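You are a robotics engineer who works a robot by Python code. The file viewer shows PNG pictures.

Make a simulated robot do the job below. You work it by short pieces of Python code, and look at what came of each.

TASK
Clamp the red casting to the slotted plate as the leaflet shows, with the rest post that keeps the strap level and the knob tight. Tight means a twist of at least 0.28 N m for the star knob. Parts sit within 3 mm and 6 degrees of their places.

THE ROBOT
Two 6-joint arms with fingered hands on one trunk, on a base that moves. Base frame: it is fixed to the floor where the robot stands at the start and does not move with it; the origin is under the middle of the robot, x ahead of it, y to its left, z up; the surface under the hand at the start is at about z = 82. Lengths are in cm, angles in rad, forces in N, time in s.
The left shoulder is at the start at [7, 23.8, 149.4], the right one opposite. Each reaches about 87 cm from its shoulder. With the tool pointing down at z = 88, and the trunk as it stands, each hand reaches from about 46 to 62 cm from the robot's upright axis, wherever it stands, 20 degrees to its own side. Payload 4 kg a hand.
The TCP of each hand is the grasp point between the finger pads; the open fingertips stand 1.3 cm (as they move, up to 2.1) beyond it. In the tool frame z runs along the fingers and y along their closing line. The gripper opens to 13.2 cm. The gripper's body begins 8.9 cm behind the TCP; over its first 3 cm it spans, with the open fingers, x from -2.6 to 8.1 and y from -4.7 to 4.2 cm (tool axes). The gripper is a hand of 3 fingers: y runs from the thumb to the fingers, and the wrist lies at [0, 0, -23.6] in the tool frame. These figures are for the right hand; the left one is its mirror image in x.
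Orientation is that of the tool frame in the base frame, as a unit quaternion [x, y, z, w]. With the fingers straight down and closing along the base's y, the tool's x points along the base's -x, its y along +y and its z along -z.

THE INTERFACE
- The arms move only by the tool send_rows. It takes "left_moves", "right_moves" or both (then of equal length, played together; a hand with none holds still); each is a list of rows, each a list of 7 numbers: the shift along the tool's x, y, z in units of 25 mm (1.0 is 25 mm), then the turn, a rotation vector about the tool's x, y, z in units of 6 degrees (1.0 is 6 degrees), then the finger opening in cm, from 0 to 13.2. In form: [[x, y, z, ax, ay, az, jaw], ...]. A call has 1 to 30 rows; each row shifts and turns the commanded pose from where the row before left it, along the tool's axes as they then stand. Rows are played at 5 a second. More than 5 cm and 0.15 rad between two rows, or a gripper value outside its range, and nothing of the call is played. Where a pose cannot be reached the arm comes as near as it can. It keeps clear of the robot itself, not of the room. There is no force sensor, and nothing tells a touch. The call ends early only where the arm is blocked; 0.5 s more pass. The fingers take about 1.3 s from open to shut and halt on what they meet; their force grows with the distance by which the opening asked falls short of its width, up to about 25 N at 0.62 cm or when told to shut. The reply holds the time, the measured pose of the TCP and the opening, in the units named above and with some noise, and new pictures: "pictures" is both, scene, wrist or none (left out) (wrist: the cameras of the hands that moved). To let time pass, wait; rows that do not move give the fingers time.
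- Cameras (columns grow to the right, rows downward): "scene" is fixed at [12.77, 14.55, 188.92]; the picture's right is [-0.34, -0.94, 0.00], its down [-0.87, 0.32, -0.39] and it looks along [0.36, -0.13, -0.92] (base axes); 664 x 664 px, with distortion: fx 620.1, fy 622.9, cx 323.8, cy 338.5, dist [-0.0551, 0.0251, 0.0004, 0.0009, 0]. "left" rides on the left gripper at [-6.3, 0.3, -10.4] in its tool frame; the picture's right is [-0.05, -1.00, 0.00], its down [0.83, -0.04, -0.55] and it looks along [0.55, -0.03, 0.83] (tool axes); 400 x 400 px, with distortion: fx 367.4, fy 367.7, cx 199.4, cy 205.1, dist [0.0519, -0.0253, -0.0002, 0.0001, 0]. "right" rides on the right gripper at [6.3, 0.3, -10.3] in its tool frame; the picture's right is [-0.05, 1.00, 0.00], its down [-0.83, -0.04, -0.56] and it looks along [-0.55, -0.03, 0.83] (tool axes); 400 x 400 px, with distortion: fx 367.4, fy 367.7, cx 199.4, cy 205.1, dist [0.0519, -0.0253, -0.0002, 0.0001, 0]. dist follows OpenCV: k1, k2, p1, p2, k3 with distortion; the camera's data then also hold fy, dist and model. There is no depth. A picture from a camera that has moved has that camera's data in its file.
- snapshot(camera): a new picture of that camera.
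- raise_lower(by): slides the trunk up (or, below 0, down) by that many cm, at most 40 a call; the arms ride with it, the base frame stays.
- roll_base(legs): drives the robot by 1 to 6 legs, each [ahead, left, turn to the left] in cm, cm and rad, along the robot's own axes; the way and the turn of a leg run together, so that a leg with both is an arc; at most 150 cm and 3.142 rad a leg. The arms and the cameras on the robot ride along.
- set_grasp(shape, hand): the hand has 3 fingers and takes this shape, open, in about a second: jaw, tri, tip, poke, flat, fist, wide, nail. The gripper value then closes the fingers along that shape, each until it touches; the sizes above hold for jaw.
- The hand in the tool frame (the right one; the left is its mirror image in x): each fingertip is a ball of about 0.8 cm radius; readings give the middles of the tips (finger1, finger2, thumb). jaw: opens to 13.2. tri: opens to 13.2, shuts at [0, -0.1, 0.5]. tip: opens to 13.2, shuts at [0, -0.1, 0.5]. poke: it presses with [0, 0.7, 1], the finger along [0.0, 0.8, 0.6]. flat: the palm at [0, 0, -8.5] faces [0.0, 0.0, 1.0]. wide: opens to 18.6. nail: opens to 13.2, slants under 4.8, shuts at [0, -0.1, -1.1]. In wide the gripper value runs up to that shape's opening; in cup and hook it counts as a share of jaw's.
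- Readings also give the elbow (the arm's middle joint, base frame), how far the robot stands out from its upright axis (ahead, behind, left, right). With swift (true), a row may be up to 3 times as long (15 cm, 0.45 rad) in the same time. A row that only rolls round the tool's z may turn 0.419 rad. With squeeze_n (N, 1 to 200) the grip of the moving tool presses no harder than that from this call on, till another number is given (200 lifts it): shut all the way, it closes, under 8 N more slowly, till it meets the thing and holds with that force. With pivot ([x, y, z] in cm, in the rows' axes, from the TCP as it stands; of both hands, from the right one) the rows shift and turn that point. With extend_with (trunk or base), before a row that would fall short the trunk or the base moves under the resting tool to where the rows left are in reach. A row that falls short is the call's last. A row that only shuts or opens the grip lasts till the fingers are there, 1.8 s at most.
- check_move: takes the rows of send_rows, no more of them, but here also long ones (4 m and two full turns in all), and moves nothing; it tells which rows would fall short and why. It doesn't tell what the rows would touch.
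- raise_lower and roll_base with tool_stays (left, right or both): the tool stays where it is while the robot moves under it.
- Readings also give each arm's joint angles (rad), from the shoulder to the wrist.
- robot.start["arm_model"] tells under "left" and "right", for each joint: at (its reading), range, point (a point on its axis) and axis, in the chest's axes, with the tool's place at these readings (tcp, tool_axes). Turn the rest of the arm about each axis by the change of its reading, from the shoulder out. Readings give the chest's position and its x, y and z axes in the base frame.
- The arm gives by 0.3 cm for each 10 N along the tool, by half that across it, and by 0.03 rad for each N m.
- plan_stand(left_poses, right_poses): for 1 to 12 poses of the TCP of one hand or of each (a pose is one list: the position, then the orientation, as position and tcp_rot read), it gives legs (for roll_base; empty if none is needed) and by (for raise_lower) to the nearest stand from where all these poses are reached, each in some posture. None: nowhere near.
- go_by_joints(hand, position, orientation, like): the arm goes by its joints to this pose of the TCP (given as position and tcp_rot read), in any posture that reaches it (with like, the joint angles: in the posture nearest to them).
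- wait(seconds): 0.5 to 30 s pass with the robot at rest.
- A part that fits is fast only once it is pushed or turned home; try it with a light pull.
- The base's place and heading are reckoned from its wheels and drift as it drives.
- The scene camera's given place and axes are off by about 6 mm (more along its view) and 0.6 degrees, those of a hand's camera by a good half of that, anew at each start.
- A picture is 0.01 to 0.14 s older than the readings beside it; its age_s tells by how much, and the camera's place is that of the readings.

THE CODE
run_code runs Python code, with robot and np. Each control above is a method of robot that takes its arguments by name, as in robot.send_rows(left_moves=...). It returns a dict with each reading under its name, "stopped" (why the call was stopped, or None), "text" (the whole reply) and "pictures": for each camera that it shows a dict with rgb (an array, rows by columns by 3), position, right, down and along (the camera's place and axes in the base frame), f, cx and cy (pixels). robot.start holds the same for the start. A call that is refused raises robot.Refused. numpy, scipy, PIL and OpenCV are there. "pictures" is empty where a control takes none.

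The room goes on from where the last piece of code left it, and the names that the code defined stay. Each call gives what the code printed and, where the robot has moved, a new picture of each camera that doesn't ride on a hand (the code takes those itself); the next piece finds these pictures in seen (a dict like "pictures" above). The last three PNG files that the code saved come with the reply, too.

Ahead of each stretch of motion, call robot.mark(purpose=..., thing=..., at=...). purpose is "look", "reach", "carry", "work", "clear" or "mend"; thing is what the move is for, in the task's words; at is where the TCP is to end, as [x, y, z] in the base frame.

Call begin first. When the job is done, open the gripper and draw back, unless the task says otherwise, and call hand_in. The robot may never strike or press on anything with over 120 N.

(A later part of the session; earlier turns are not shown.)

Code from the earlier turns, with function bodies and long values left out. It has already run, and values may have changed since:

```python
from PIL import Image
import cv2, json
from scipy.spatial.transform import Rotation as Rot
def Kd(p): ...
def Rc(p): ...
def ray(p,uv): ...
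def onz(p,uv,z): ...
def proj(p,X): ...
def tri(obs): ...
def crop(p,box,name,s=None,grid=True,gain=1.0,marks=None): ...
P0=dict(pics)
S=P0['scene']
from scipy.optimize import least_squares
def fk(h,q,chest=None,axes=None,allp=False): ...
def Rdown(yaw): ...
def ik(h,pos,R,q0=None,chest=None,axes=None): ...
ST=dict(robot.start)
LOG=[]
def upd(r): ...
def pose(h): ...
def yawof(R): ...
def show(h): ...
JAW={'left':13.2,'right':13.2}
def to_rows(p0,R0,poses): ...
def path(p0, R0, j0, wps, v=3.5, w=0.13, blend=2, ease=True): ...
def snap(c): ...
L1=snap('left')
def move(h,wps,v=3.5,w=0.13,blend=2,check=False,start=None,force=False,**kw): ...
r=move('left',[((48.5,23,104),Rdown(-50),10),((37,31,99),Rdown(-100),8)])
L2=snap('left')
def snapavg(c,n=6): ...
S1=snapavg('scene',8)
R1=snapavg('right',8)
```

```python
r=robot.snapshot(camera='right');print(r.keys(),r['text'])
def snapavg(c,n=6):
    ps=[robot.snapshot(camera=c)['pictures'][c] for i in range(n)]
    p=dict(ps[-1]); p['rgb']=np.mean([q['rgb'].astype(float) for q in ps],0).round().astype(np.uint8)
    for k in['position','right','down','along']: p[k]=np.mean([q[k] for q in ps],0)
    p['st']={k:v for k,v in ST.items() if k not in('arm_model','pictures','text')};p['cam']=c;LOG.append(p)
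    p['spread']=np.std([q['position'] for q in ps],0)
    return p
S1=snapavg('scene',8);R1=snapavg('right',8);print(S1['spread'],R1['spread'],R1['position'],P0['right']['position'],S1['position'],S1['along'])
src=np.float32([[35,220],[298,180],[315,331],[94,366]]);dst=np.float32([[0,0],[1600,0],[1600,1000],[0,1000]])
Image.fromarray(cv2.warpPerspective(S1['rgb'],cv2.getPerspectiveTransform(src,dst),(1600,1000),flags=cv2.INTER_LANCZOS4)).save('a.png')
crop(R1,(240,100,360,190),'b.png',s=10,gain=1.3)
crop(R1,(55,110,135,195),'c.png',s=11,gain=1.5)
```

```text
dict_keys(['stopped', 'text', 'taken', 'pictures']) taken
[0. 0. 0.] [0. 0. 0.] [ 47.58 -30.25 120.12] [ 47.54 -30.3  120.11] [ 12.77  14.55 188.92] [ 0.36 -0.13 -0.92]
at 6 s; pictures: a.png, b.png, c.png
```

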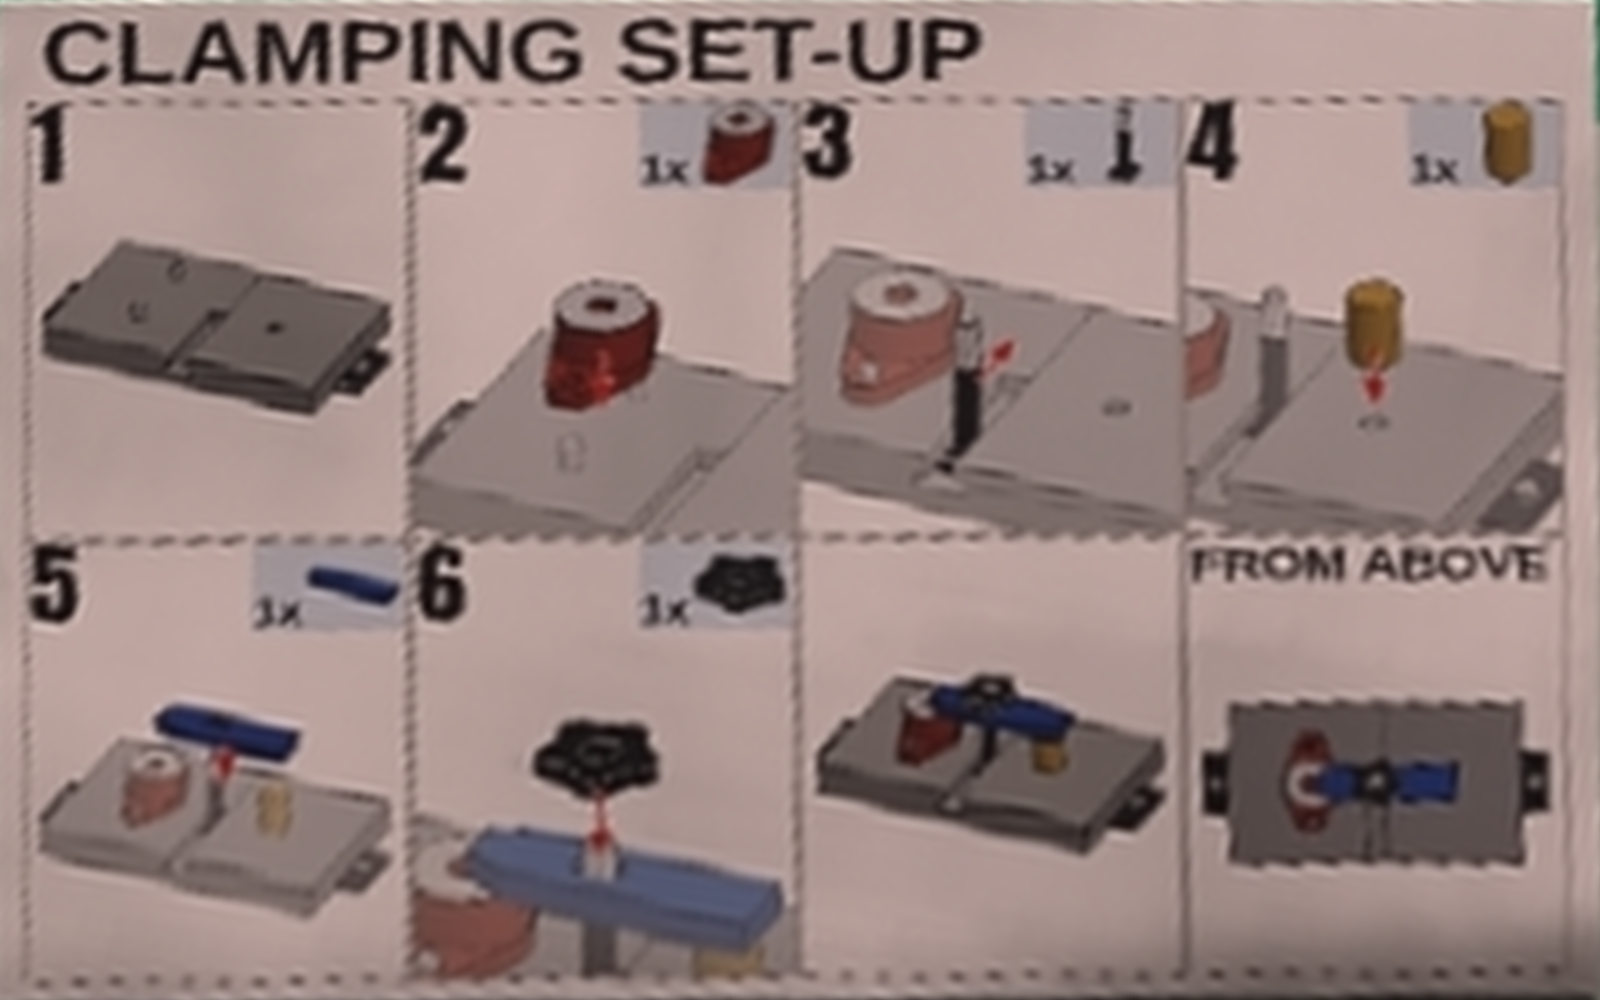

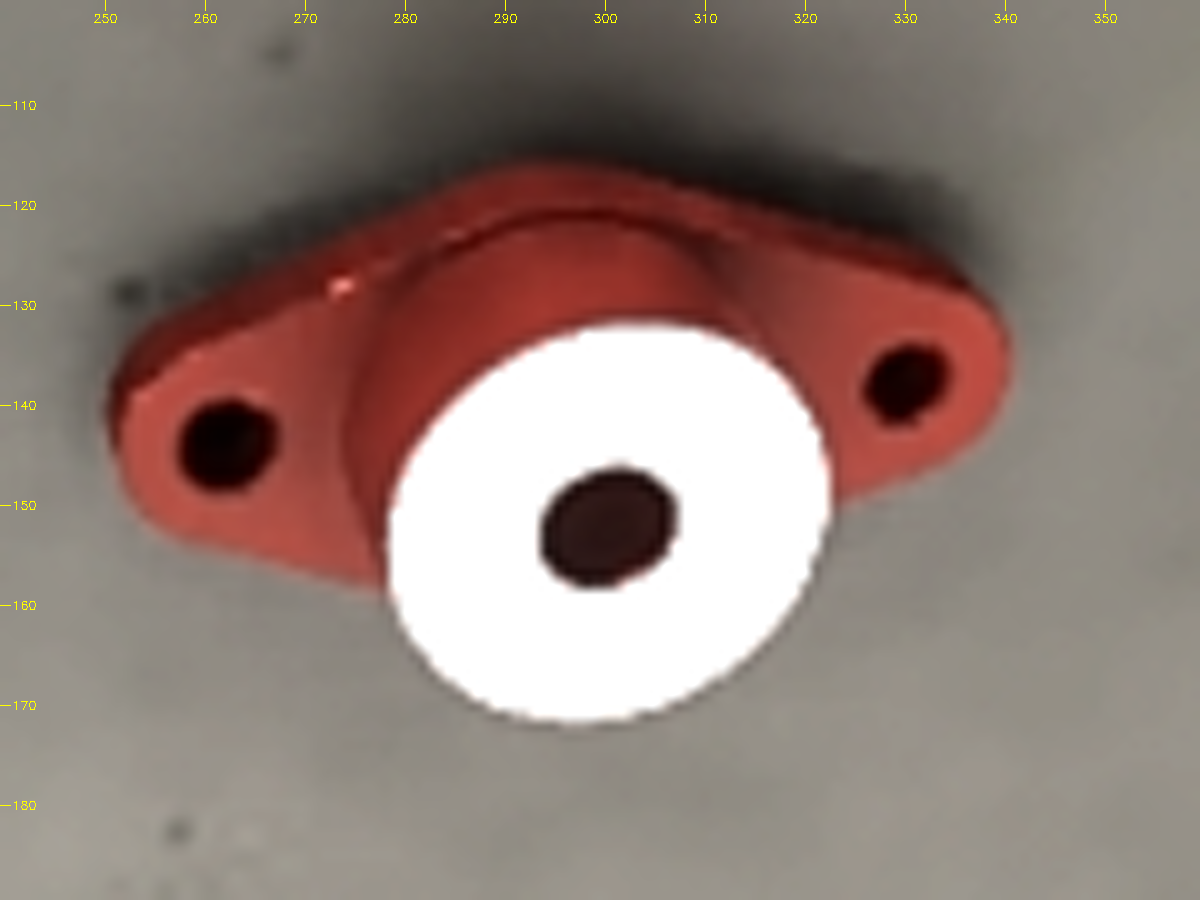

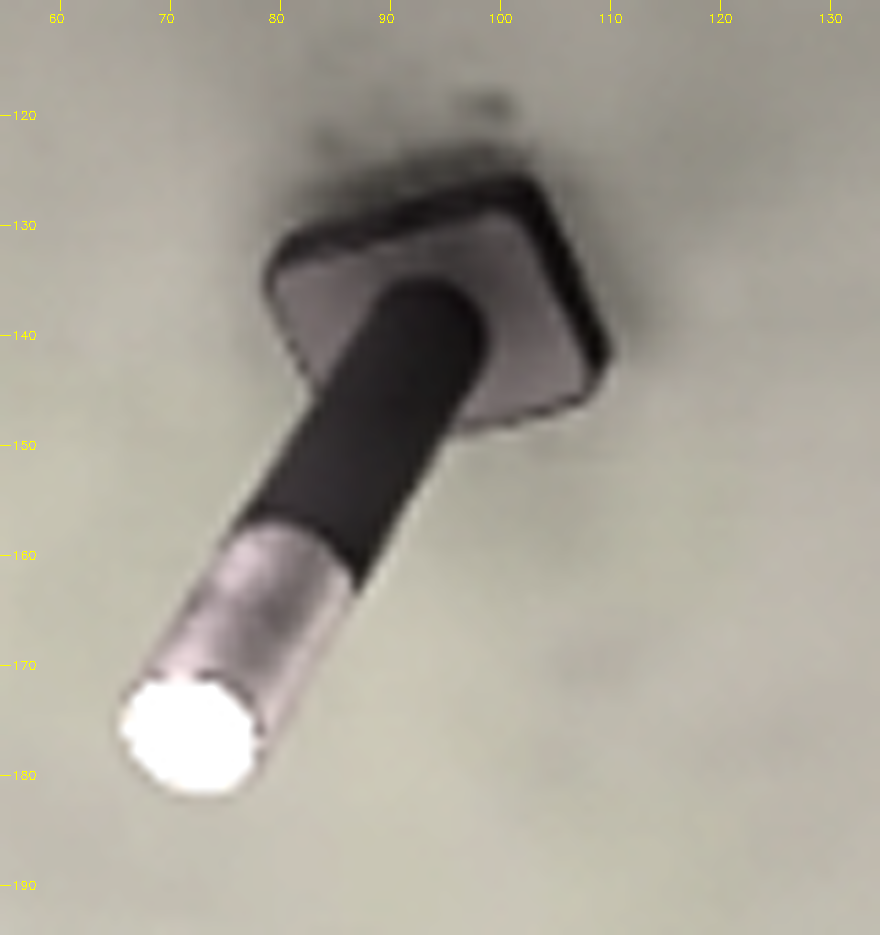

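```python
L0=P0['left']
crop(L0,(260,110,400,270),'a.png',s=7,gain=1.5)
crop(S1,(345,360,435,440),'b.png',s=12,gain=1.0)
crop(S1,(475,290,585,350),'c.png',s=12,gain=1.0)
def px(box,s,X,Y): return (box[0]+X/s-.5,box[1]+Y/s-.5)
b=(370,200);rb=(240,100);rc=(55,110)
for n,a,c in [('top',px(b,5,194,309),px(rb,10,609,526)),('big',px(b,5,264,316),px(rb,10,228,445)),('small',px(b,5,98,377),px(rb,10,906,383)),('bolttop',px(b,5,746,101),px(rc,11,190,735))]:
    print(n,tri([(S,a),(R1,c)]))
```

```text
top (array([ 63.61, -20.93,  85.99]), [0.6, 0.6])
big (array([ 63.79, -24.35,  83.15]), [0.62, 0.62])
small (array([ 63.51, -17.2 ,  83.11]), [0.6, 0.6])
bolttop (array([ 61.67, -41.67,  92.43]), [0.65, 0.65])
at 6 s; pictures: a.png, b.png, c.png
```

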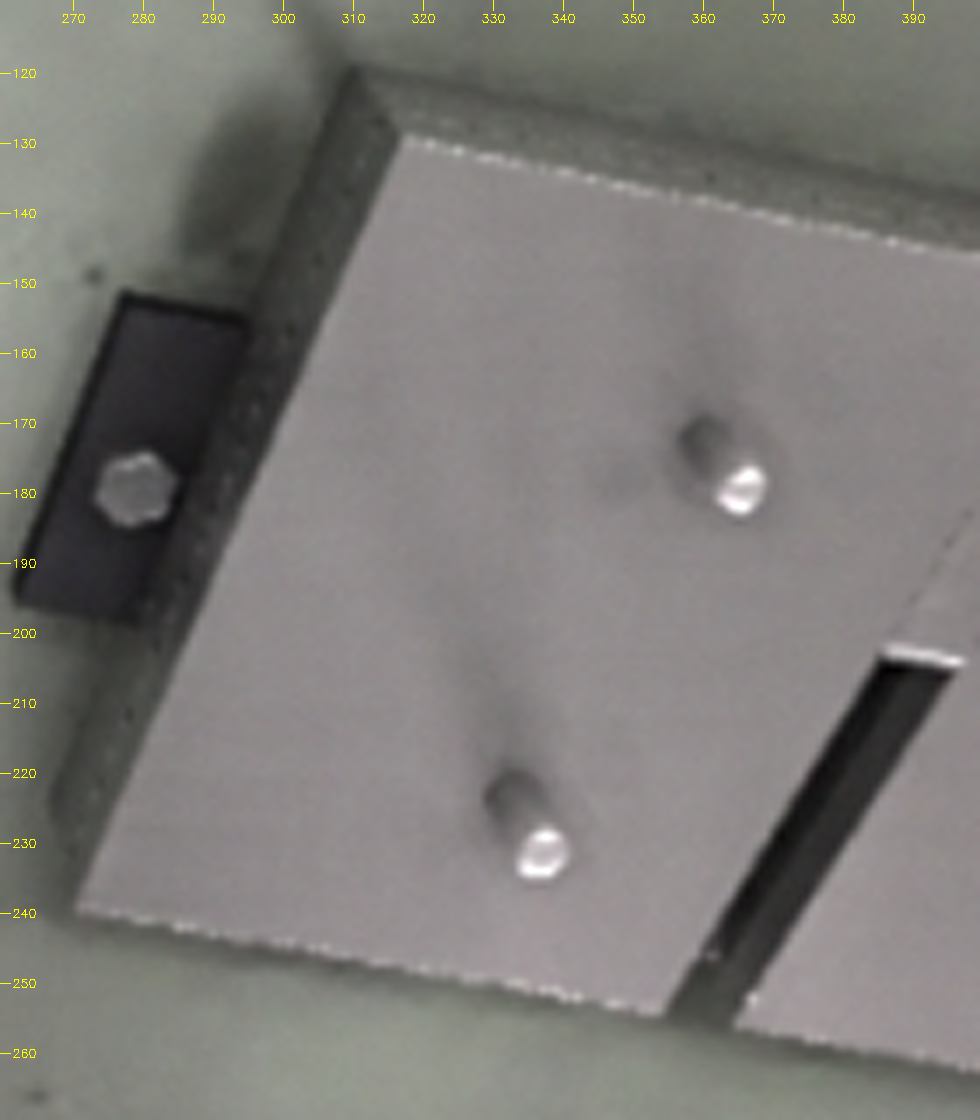

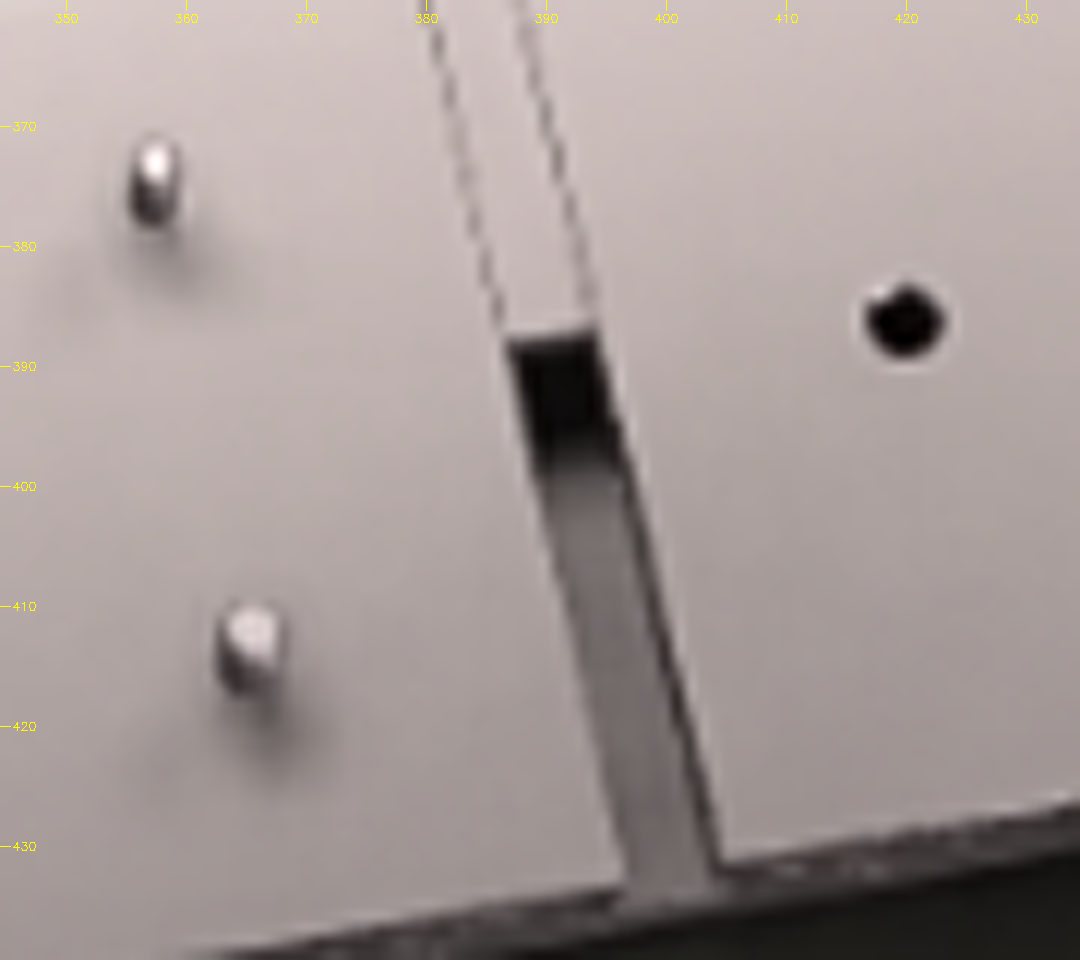

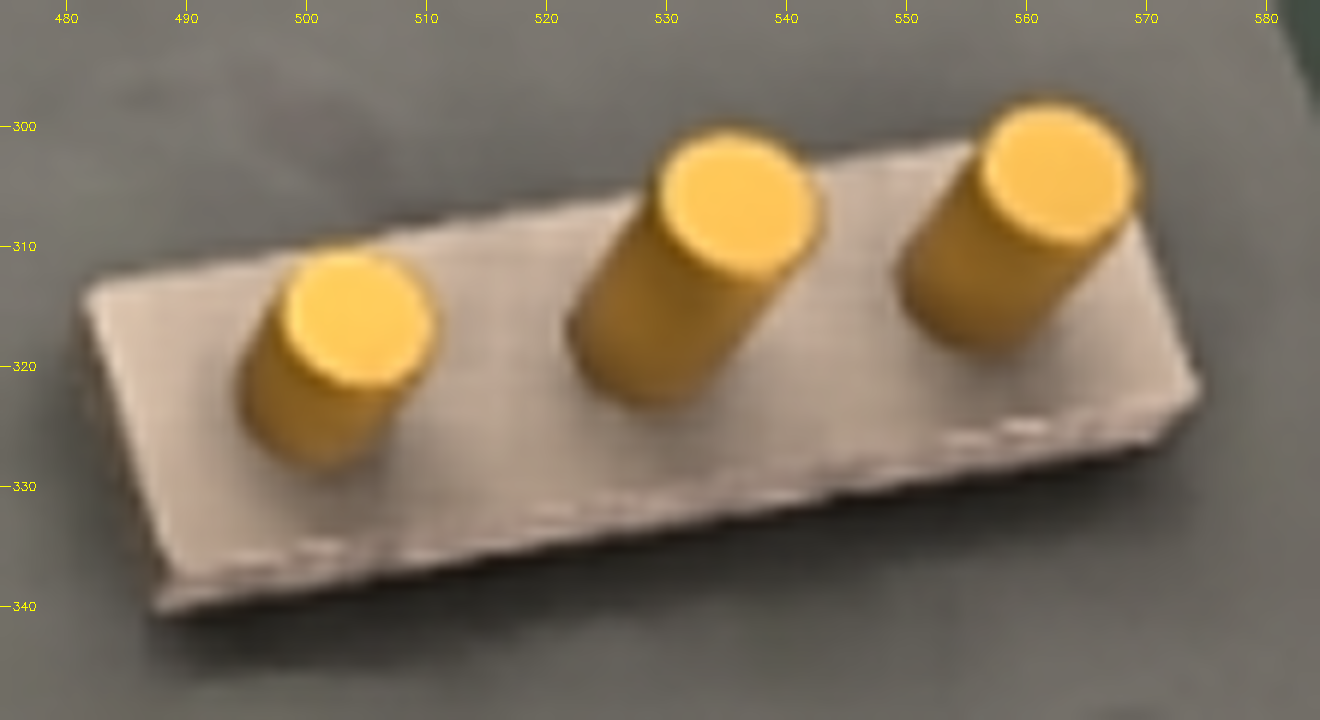

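```python
for z in [95,100,105]:
    a,b_=onz(S1,(35,220),z),onz(S1,(298,180),z);print('leaf top',a,b_,np.linalg.norm(a-b_))
print('base front',onz(S1,(380,528),20),onz(S1,(380,528),30))
def height(p,bot,top,z0):
    B=onz(p,bot,z0); s=least_squares(lambda h:proj(p,B+[0,0,h[0]])-np.array(top),[3.]); return B,s.x[0],s.fun
cb=(475,290)
for bot,top in [((313,395),(360,318)),((645,337),(738,205)),((977,280),(1058,172))]:
    print('post',*height(S1,px(cb,12,*bot),px(cb,12,*top),83.5))
# plate corners
b=(300,325)
C=[onz(S1,px(b,6,*c),84.3) for c in [(107,236),(880,102),(1010,572),(198,720)]]
print(np.array(C),[np.linalg.norm(C[i]-C[(i+1)%4]) for i in range(4)],np.degrees(np.arctan2(*(C[0]-C[3])[1::-1])),np.degrees(np.arctan2(*(C[0]-C[1])[1::-1])))
lb=(260,110)
print('corner',tri([(S,px(b,6,107,236)),(L0,px(lb,7,402,135))]),tri([(S,px(b,6,198,720)),(L0,px(lb,7,74,909))]))
print('plate h',height(L0,px(lb,7,352,68),px(lb,7,402,135),82))
print('pin h',height(L0,px(lb,7,705,440),px(lb,7,742,490),84.3),height(L0,px(lb,7,512,797),px(lb,7,543,853),84.3))
H=np.array([onz(R1,px(rc,11,*c),82.6) for c in [(262,272),(515,200),(603,398)]]);print(H,np.linalg.norm(H[0]-H[1]),np.linalg.norm(H[1]-H[2]),np.degrees(np.arctan2(*(H[1]-H[0])[1::-1])),np.degrees(np.arctan2(*(H[2]-H[1])[1::-1])))
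def chk(h,hd,dz,lst,b=(0,0)):
    A=Rot.from_euler('z',hd,degrees=True).as_matrix()
    for n,pos,yaw in lst:
        q0=np.array([0.3,0,0,1.2,0,-1.4,0.]); q0[6]=np.clip(-1.57-np.radians(yaw-hd) if h=='right' else 1.57+np.radians(yaw-hd),-2.9,2.9)
        q,e=ik(h,np.array(pos,float),Rdown(yaw),q0=q0,chest=A@[0.47,-0.06,149.36+dz]+[b[0],b[1],0],axes=A)
        print(n,q,round(e,2))
lst=[('cast',(63.6,-21,85),92),('cast',(63.6,-21,95),92),('pins',(41.5,-3,87.5),-10),('pinsup',(41.5,-3,98),-10),('bolt',(61.5,-42,90),20),('slot0',(30,-6,91),-10),('slot0',(30,-6,97),-10),('slot1',(41,-8,99),-10),('post',(44,-44,86.5),-10),('hole',(39.6,-13.3,97),-10)]
for hd,dz in [(20,-4),(24,-4)]:
    print(hd,dz);chk('right',hd,dz,lst)
```

```text
leaf top [89.72 42.3  95.  ] [81.34 -5.34 95.  ] 48.37251775476925
leaf top [ 85.62  40.82 100.  ] [ 77.69  -4.28 100.  ] 45.79731983341228
leaf top [ 81.53  39.35 105.  ] [ 74.04  -3.22 105.  ] 43.22212191205532
base front [23.98 -5.26 20.  ] [23.32 -4.09 30.  ]
post [ 46.25 -32.86  83.5 ] 2.812250836863265 [0.1  0.06]
post [ 45.35 -38.24  83.5 ] 4.70823906565966 [0.09 0.06]
post [ 44.43 -43.67  83.5 ] 3.7672390502074977 [0.27 0.22]
[[ 49.96   2.24  84.3 ]
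 [ 45.98 -21.38  84.3 ]
 [ 31.25 -18.86  84.3 ]
 [ 35.28   4.77  84.3 ]] [np.float64(23.95316707608754), np.float64(14.941512950750097), np.float64(23.968773571997843), np.float64(14.89804756787131)] -9.765209369365994 80.4172010554807
corner (array([50.27,  2.03, 83.59]), [0.13, 0.13]) (array([35.3 ,  4.73, 84.25]), [0.04, 0.04])
plate h (array([50.75,  2.38, 82.  ]), np.float64(2.850510854030426), array([-0.43,  0.29]))
pin h (array([45.62, -3.94, 84.3 ]), np.float64(1.6237747429226084), array([ 0.07, -0.05])) (array([38.32, -2.66, 84.3 ]), np.float64(1.6553076092691643), array([-0.29,  0.15]))
[[ 62.56 -44.11  82.6 ]
 [ 61.94 -41.49  82.6 ]
 [ 64.05 -41.04  82.6 ]] 2.68794153858769 2.150863623662104 103.33477315868934 12.186895427874012
20 -4
cast [ 0.46  0.31  0.    0.83  0.26 -1.31 -3.  ] 0.9
cast [ 0.4   0.39  0.    1.21  0.36 -1.64 -2.96] 0.0
pins [-0.12 -0.22  0.    1.69 -0.22 -1.57 -1.07] 0.0
pinsup [-0.1  -0.31  0.    1.99 -0.33 -1.88 -1.18] 0.0
bolt [ 0.33  0.72  0.    0.82  0.7  -1.32 -2.05] 0.0
slot0 [-0.51 -0.4   0.    2.09 -0.34 -1.55 -1.24] 0.29
slot0 [-0.49 -0.4   0.    2.26 -0.3  -1.76 -1.29] 1.57
slot1 [-0.14 -0.12  0.    2.1  -0.13 -1.96 -1.11] 0.0
post [-0.5   0.98  0.    1.44  1.05 -1.   -1.18] 0.0
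hole [-0.26  0.13  0.    2.14  0.13 -1.88 -0.97] 0.0
24 -4
cast [ 0.38  0.4   0.    0.89  0.38 -1.32 -3.  ] 0.25
cast [ 0.31  0.5   0.    1.28  0.48 -1.62 -2.9 ] 0.0
pins [-0.16 -0.14  0.    1.74 -0.14 -1.59 -1.  ] 0.0
pinsup [-0.13 -0.21  0.    2.04 -0.22 -1.91 -1.08] 0.0
bolt [ 0.19  0.81  0.    0.88  0.84 -1.29 -2.01] 0.0
slot0 [-0.55 -0.34  0.    2.13 -0.29 -1.55 -1.16] 0.0
slot0 [-0.54 -0.4   0.    2.31 -0.32 -1.73 -1.24] 0.64
slot1 [-0.19  0.01  0.    2.15  0.01 -1.96 -0.97] 0.0
post [-0.67  1.08  0.    1.45  1.18 -0.85 -1.12] 0.0
hole [-0.33  0.28  0.    2.18  0.27 -1.83 -0.81] 0.0
at 6 s; pictures: none, as the robot has not moved
```

```python
robot.mark(purpose='reach',thing='red casting',at=[63.6,-21,85])
r=upd(robot.roll_base(legs=[[0,0,0.42]]));print(r['text'])
r=upd(robot.raise_lower(by=-4));print(r['text'])
S2=snapavg('scene',6);R2=snapavg('right',6);L3=snapavg('left',3)
print({k:v for k,v in S2.items() if k not in('rgb','st')})
crop(R2,(0,0,400,400),'a.png',s=2)
```

```text
clock: 7.5
left_position: [22.11, 42.62, 99.03]
left_tcp_rot: [0.621, 0.784, 0.003, 0.0]
left_grip_width: 7.99
left_shape: jaw
left_fingertips: [[-1.19, 4.8, 0.54], [1.2, 4.85, 0.49], [0.0, -4.89, 0.38]]
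left_joint angles: [-0.159, 0.318, 0.0, 1.963, 0.318, -1.778, -0.047]
left_elbow: [-8.47, 33.25, 118.75]
right_position: [61.68, -7.27, 109.59]
right_tcp_rot: [-0.198, 0.98, -0.001, -0.001]
right_grip_width: 13.18
right_shape: jaw
right_fingertips: [[1.18, 7.41, 0.5], [-1.16, 7.42, 0.51], [0.03, -7.44, 0.36]]
right_joint angles: [0.473, 0.19, 0.0, 1.532, 0.187, -2.007, -1.58]
right_elbow: [33.5, -18.33, 123.01]
trunk travel left (down, up): [-94.0, 0.0]
robot x, y, heading: [-0.23, -0.05, 0.398]
stands out: [58.0, 26.9, 39.9, 39.2]
chest position: [0.25, 0.12, 149.45]
chest axes: [[0.9222, 0.3868, -0.0022], [-0.3868, 0.9222, 0.0005], [0.0022, 0.0004, 1.0]]
clock: 8.6
left_position: [21.95, 42.8, 95.15]
left_tcp_rot: [0.621, 0.784, 0.004, 0.0]
left_grip_width: 7.99
left_shape: jaw
left_fingertips: [[-1.19, 4.8, 0.54], [1.2, 4.85, 0.49], [0.0, -4.89, 0.38]]
left_joint angles: [-0.159, 0.318, 0.0, 1.963, 0.318, -1.778, -0.045]
left_elbow: [-8.35, 33.1, 115.18]
right_position: [61.65, -7.36, 105.74]
right_tcp_rot: [-0.196, 0.981, 0.001, -0.001]
right_grip_width: 13.18
right_shape: jaw
right_fingertips: [[1.18, 7.41, 0.5], [-1.16, 7.42, 0.51], [0.03, -7.44, 0.36]]
right_joint angles: [0.473, 0.19, 0.0, 1.534, 0.187, -2.007, -1.578]
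right_elbow: [33.68, -18.15, 118.97]
trunk travel left (down, up): [-90.0, 4.0]
robot x, y, heading: [-0.23, -0.04, 0.396]
stands out: [58.0, 26.9, 40.0, 39.1]
chest position: [0.18, 0.15, 145.36]
chest axes: [[0.9223, 0.3864, -0.0018], [-0.3864, 0.9223, -0.0001], [0.0016, 0.0008, 1.0]]
{'position': array([ 12.77,  14.55, 188.92]), 'right': array([-0.34, -0.94,  0.  ]), 'down': array([-0.87,  0.32, -0.39]), 'along': array([ 0.36, -0.13, -0.92]), 'f': 620.1, 'cx': 323.8, 'cy': 338.5, 'fy': 622.9, 'dist': array([-0.06,  0.03,  0.  ,  0.  ,  0.  ]), 'model': 'radial', 'age_s': 0.088, 'cam': 'scene', 'spread': array([0., 0., 0.])}
at 9 s; pictures: scene, a.png
```

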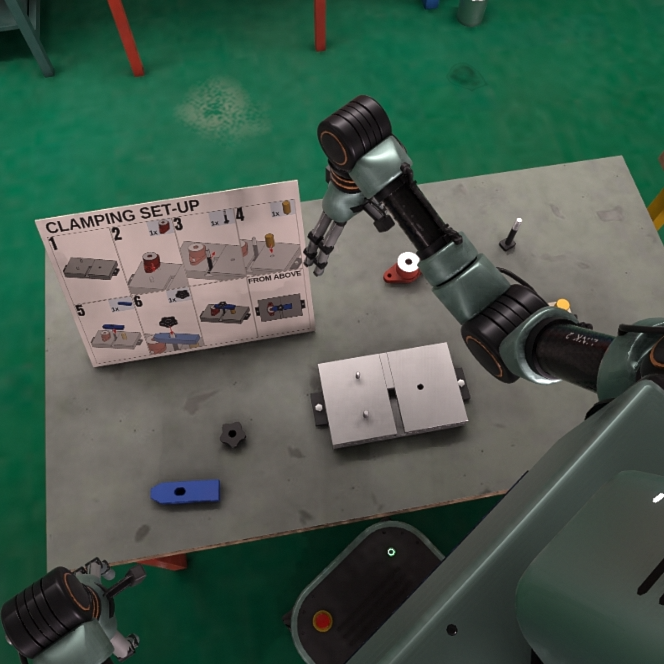

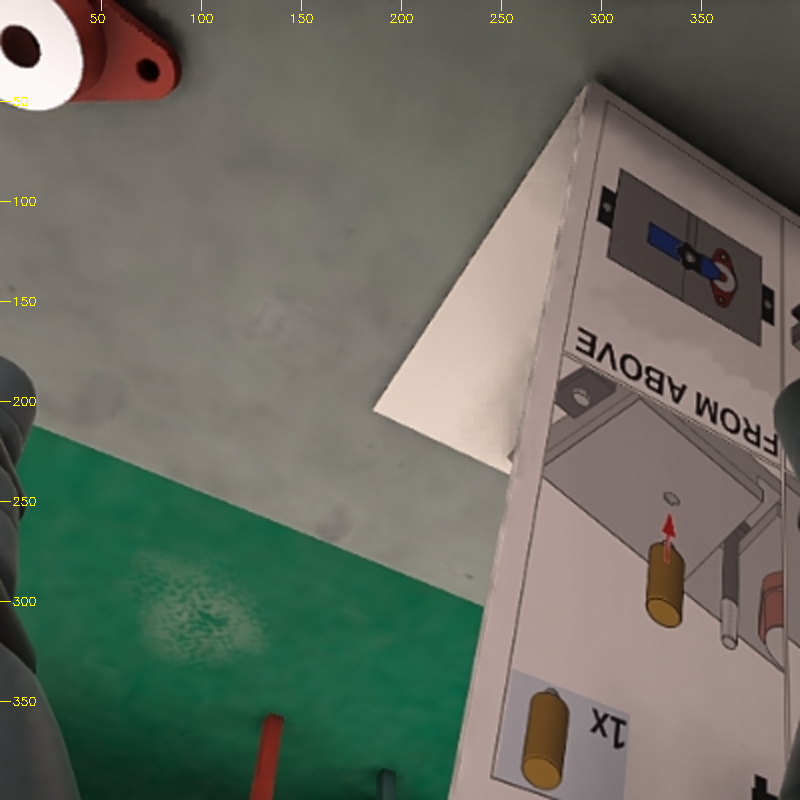

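```python
im=crop(R2,(290,70,400,185),'a.png',s=10,gain=1.8,grid=False)
Image.fromarray(im).rotate(180+31,Image.BICUBIC).save('a.png')
im=crop(R2,(250,170,400,400),'b.png',s=5,gain=1.8,grid=False)
Image.fromarray(im).rotate(180,Image.BICUBIC).save('b.png')
print(onz(R2,(9.7,22.8),85.9),onz(R1,px(rb,10,609,526),85.9),onz(R2,(74,34.7),83),onz(R1,px(rb,10,906,383),83))
print(tri([(R2,(9.7,22.8)),(R1,px(rb,10,609,526))]),tri([(R2,(74,34.7)),(R1,px(rb,10,906,383))]))
```

```text
[ 64.09 -21.22  85.9 ] [ 64.31 -20.84  85.9 ] [ 64.  -17.4  83. ] [ 64.22 -17.05  83.  ]
(array([ 63.96, -21.  ,  86.52]), [0.05, 0.05]) (array([ 63.89, -17.27,  83.63]), [0.05, 0.05])
at 9 s; pictures: a.png, b.png
```

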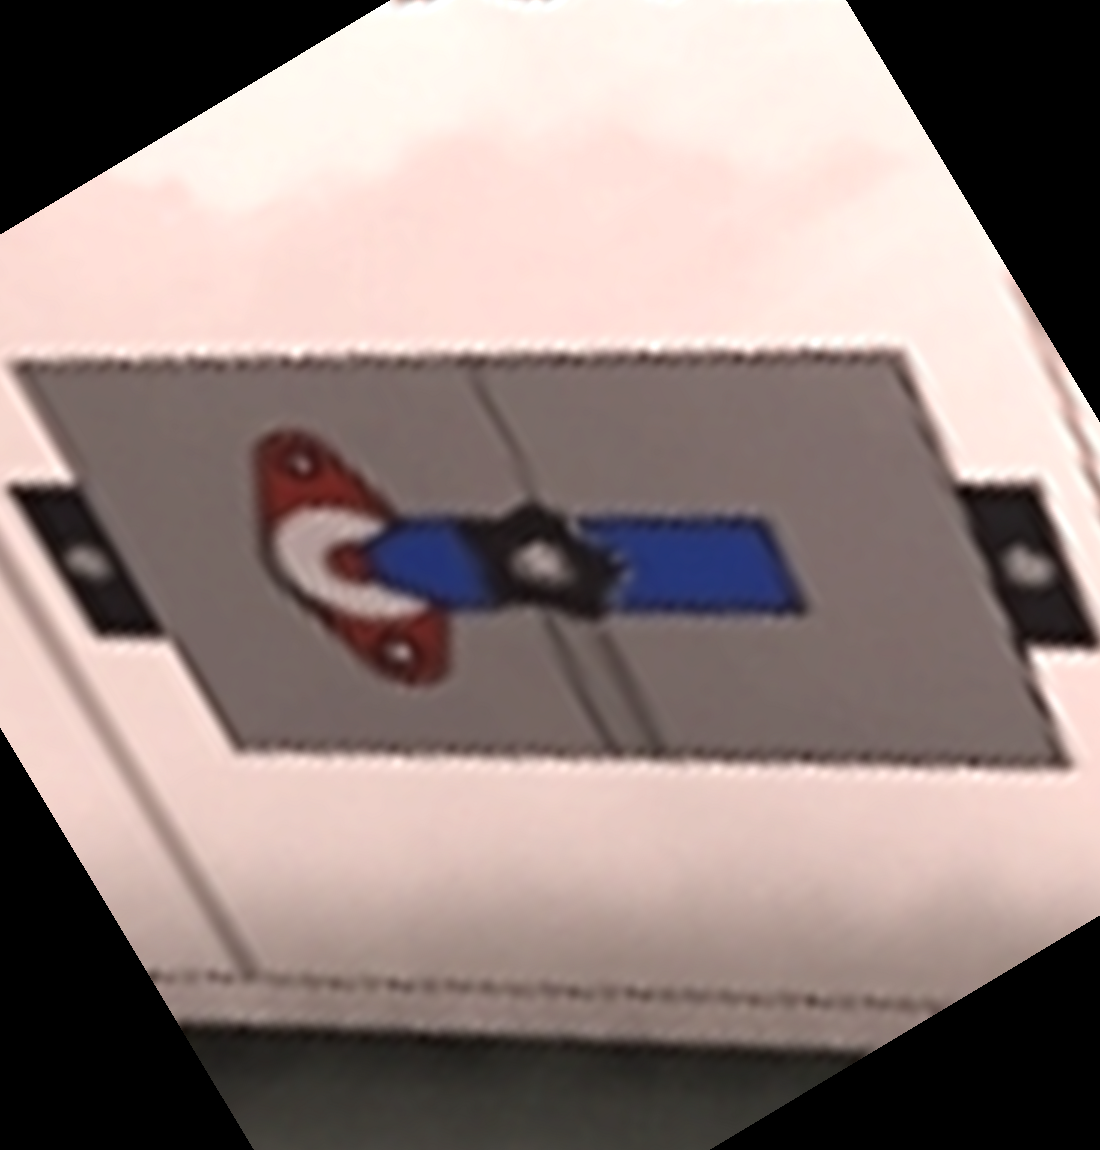

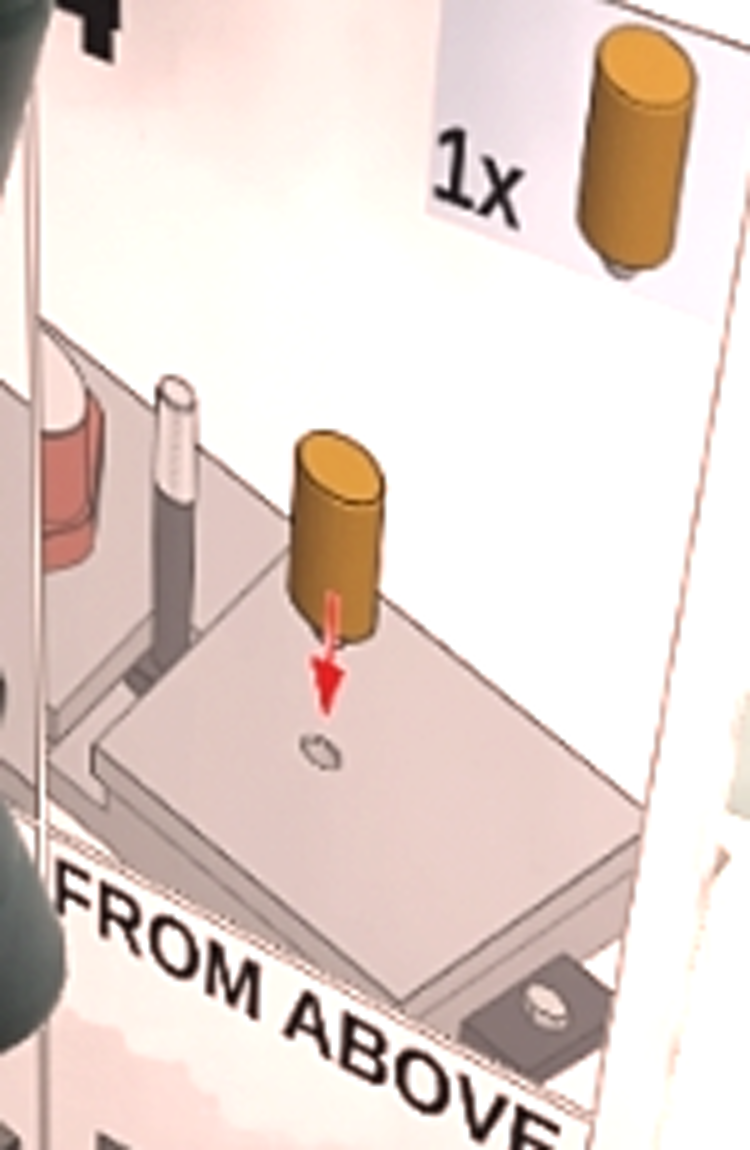

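```python
robot.mark(purpose='reach',thing='red casting',at=[63.9,-21,85])
r=move('right',[((63.9,-21,95),Rdown(85),8.0)])
R3=snapavg('right',6);S3=snapavg('scene',3)
crop(R3,(0,0,400,400),'a.png',s=3)
```

```text
right [ 64.04 -21.07  94.95] yaw 85.2 z-axis [-0.0, -0.003, -1.0] grip 7.97 q [0.344, 0.469, 0.0, 1.255, 0.438, -1.63, -2.803] t 11.3
at 11 s; pictures: scene, a.png
```

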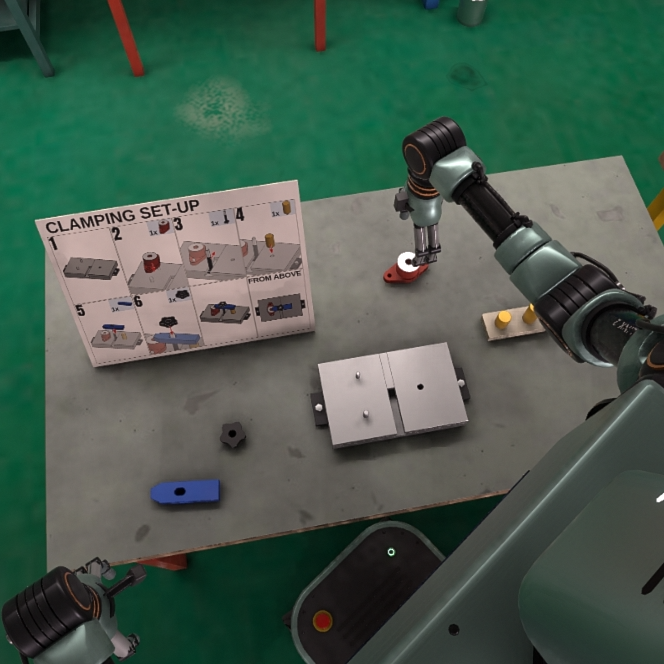

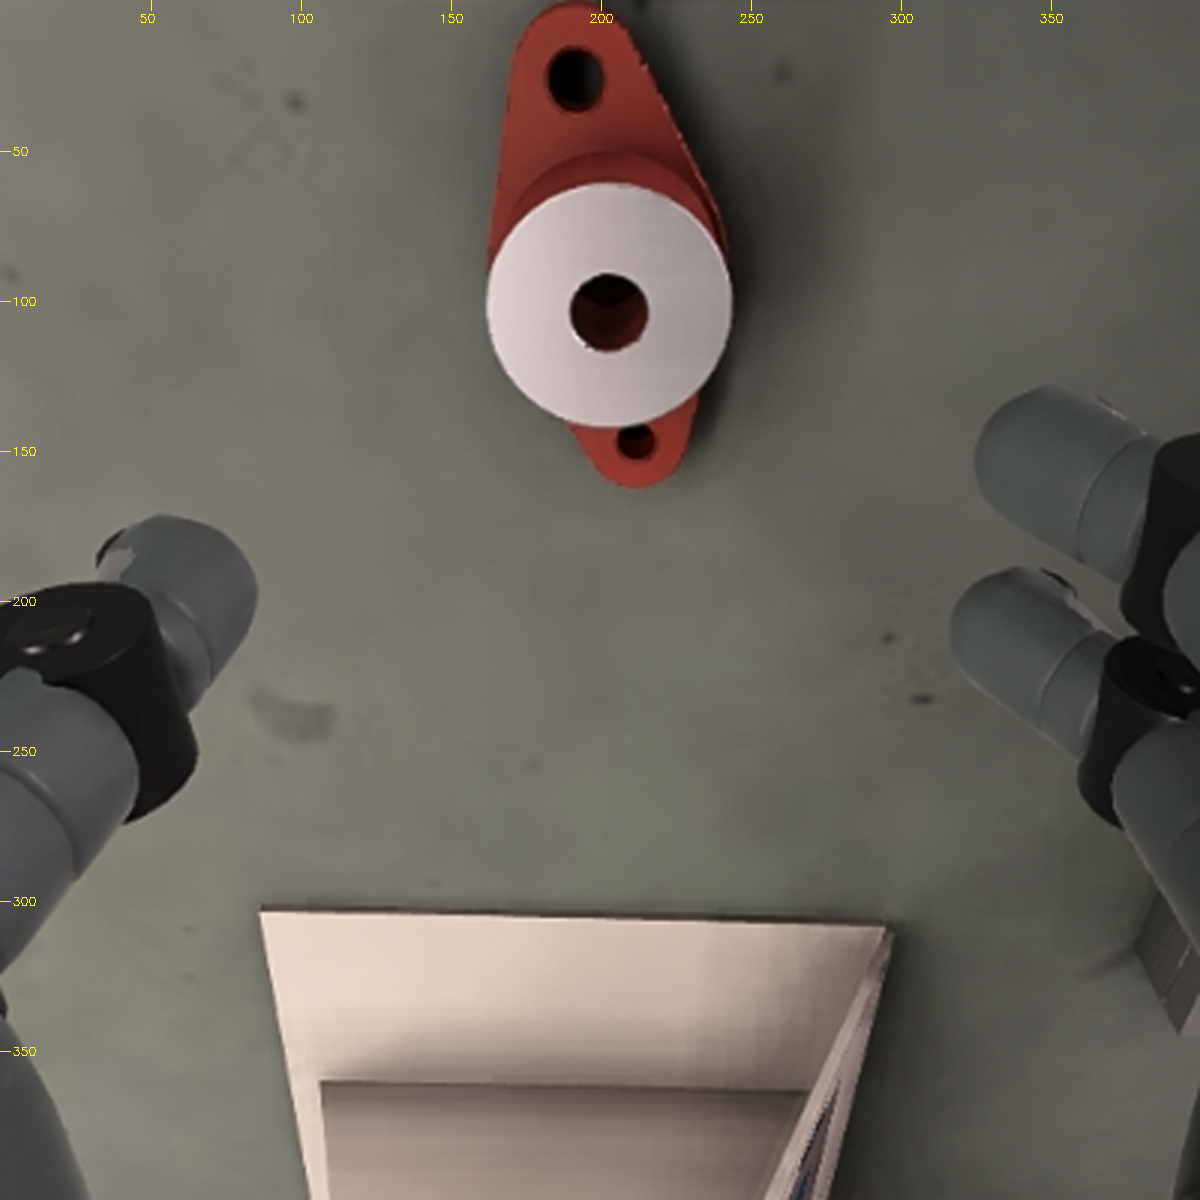

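```python
from scipy.ndimage import map_coordinates, gaussian_filter1d
def toolpose(p,h=None):
    h=h or p['cam']; return np.array(p['st'][h+'_position'],float),Rot.from_quat(p['st'][h+'_tcp_rot']).as_matrix()
for p in [P0['right'],R1,R2,R3,L0,L1,L2]:
    t,R=toolpose(p); print(p['cam'],np.round(R.T@(p['position']-t),3).tolist(),np.round(R.T@p['along'],4).tolist(),np.round(R.T@p['right'],4).tolist())
def circ(c,r,n=48,a0=0,a1=360,R=np.eye(3)):
    a=np.radians(np.linspace(a0,a1,n,endpoint=False)); return np.array(c)+r*np.c_[np.cos(a),np.sin(a),0*a]@R.T
def edges(p,pts,nrm,w=3,sign=0,chan=None,minq=4):
    im=p['rgb'].astype(float); g=im.mean(2) if chan is None else im@np.array(chan,float)
    s=np.arange(-w-1,w+1.01,.25); out=[]
    for u,n in zip(pts,nrm):
        n=n/np.linalg.norm(n); t=np.array([-n[1],n[0]])
        if not(2<u[0]<g.shape[1]-3 and 2<u[1]<g.shape[0]-3): continue
        pr=np.mean([map_coordinates(g,[u[1]+s*n[1]+k*t[1],u[0]+s*n[0]+k*t[0]],order=1,mode='nearest') for k in(-.5,0,.5)],0)
        d=gaussian_filter1d(pr,2.5,order=1)*4; d=np.abs(d) if sign==0 else d*sign
        i=4+np.argmax(d[4:-4])
        if d[i]<minq or i in(4,len(s)-5): continue
        o=0.5*(d[i-1]-d[i+1])/(d[i-1]-2*d[i]+d[i+1]-1e-9)
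        out.append(u+n*(s[i]+.25*o))
    return np.array(out)
def ell_edges(p,c,rad,w=3,sign=0,chan=None,arc=(0,360),n=40,it=2,minq=4):
    # image-space ellipse search; c pixel centre; rad=(ru,rv)
    a=np.radians(np.linspace(arc[0],arc[1],n,endpoint=False)); d=np.c_[np.cos(a),np.sin(a)]
    rad=np.array(rad,float)*np.ones(2)
    e=edges(p,np.array(c)+d*rad,d/rad,w,sign,chan,minq)
    return e
def circ_edges(p,c,r,w=3,sign=0,chan=None,n=40,a0=0,a1=360,R=np.eye(3),shift=None,minq=4):
    u=proj(p,circ(c,r,n,a0,a1,R)); u2=proj(p,circ(c,r*1.05,n,a0,a1,R))
    if shift is not None:
        s=np.array(shift)-proj(p,c); u=u+s;u2=u2+s
    return edges(p,u,u2-u,w,sign,chan,minq)
E={}
E['top',0]=(R1,circ_edges(R1,(64.3,-20.85,85.9),2.15,sign=-1,chan=(0,.5,.5),shift=(300.4,151.7)))
E['top',1]=(R3,circ_edges(R3,(64,-21,86.3),2.15,w=5,sign=-1,chan=(0,.5,.5),shift=(203,103)))
E['top',2]=(S1,circ_edges(S1,(63.6,-21,86),2.15,w=2,sign=-1,chan=(0,.5,.5),shift=(408,261)))
E['top',3]=(R2,circ_edges(R2,(64,-21.1,86.3),2.15,w=4,sign=-1,chan=(0,.5,.5),shift=(9.7,22.8)))
E['bore',0]=(R1,circ_edges(R1,(64.3,-20.85,85.9),.7,w=2,sign=1,shift=(300.4,151.7)))
E['bore',1]=(R3,circ_edges(R3,(64,-21,86.3),.7,sign=1,shift=(202.7,103.7)))
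E['bore',2]=(R2,circ_edges(R2,(64,-21.1,86.3),.7,sign=1,shift=(9.7,22.8)))
E['big',0]=(R1,circ_edges(R1,(64.3,-24.3,83.2),.52,w=2,sign=1,chan=(1,0,0),shift=(262.3,144)))
E['big',1]=(R3,circ_edges(R3,(64,-24.5,83.2),.55,sign=1,chan=(1,0,0),shift=(191.3,25.8)))
E['small',0]=(R1,circ_edges(R1,(64.2,-17.1,83.2),.44,w=2,sign=1,chan=(1,0,0),shift=(330.1,137.8)))
E['small',1]=(R3,circ_edges(R3,(64,-17.3,83.2),.44,w=2,sign=1,chan=(1,0,0),shift=(211.3,146.3),a0=-30,a1=210))
E['small',2]=(R2,circ_edges(R2,(64,-17.3,83.2),.44,w=2,sign=1,chan=(1,0,0),shift=(74,34.7)))
crop(R3,(140,0,270,170),'a.png',s=6,marks=np.vstack([e for p,e in E.values() if p is R3]))
crop(R1,(240,100,360,190),'b.png',s=8,marks=np.vstack([e for p,e in E.values() if p is R1]))
crop(R2,(0,0,110,70),'c.png',s=8,marks=np.vstack([e for p,e in E.values() if p is R2]))
```

```text
right [6.55, 0.334, -10.356] [-0.554, -0.0311, 0.8319] [-0.0541, 0.9986, 0.0013]
right [6.58, 0.334, -10.496] [-0.5531, -0.0312, 0.8324] [-0.054, 0.9986, 0.0016]
right [6.474, 0.384, -10.449] [-0.5541, -0.0293, 0.8319] [-0.0503, 0.9986, 0.0018]
right [6.368, 0.552, -10.382] [-0.5545, -0.0294, 0.8316] [-0.0528, 0.9986, -0.0001]
left [-6.159, 0.411, -10.294] [0.5512, -0.0291, 0.834] [-0.0512, -0.9986, -0.0009]
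left [-6.184, 0.223, -10.456] [0.5557, -0.0257, 0.831] [-0.0521, -0.9986, 0.0039]
left [-6.353, 0.345, -10.469] [0.5556, -0.0262, 0.831] [-0.0496, -0.9988, 0.0017]
at 11 s; pictures: a.png, b.png, c.png
```

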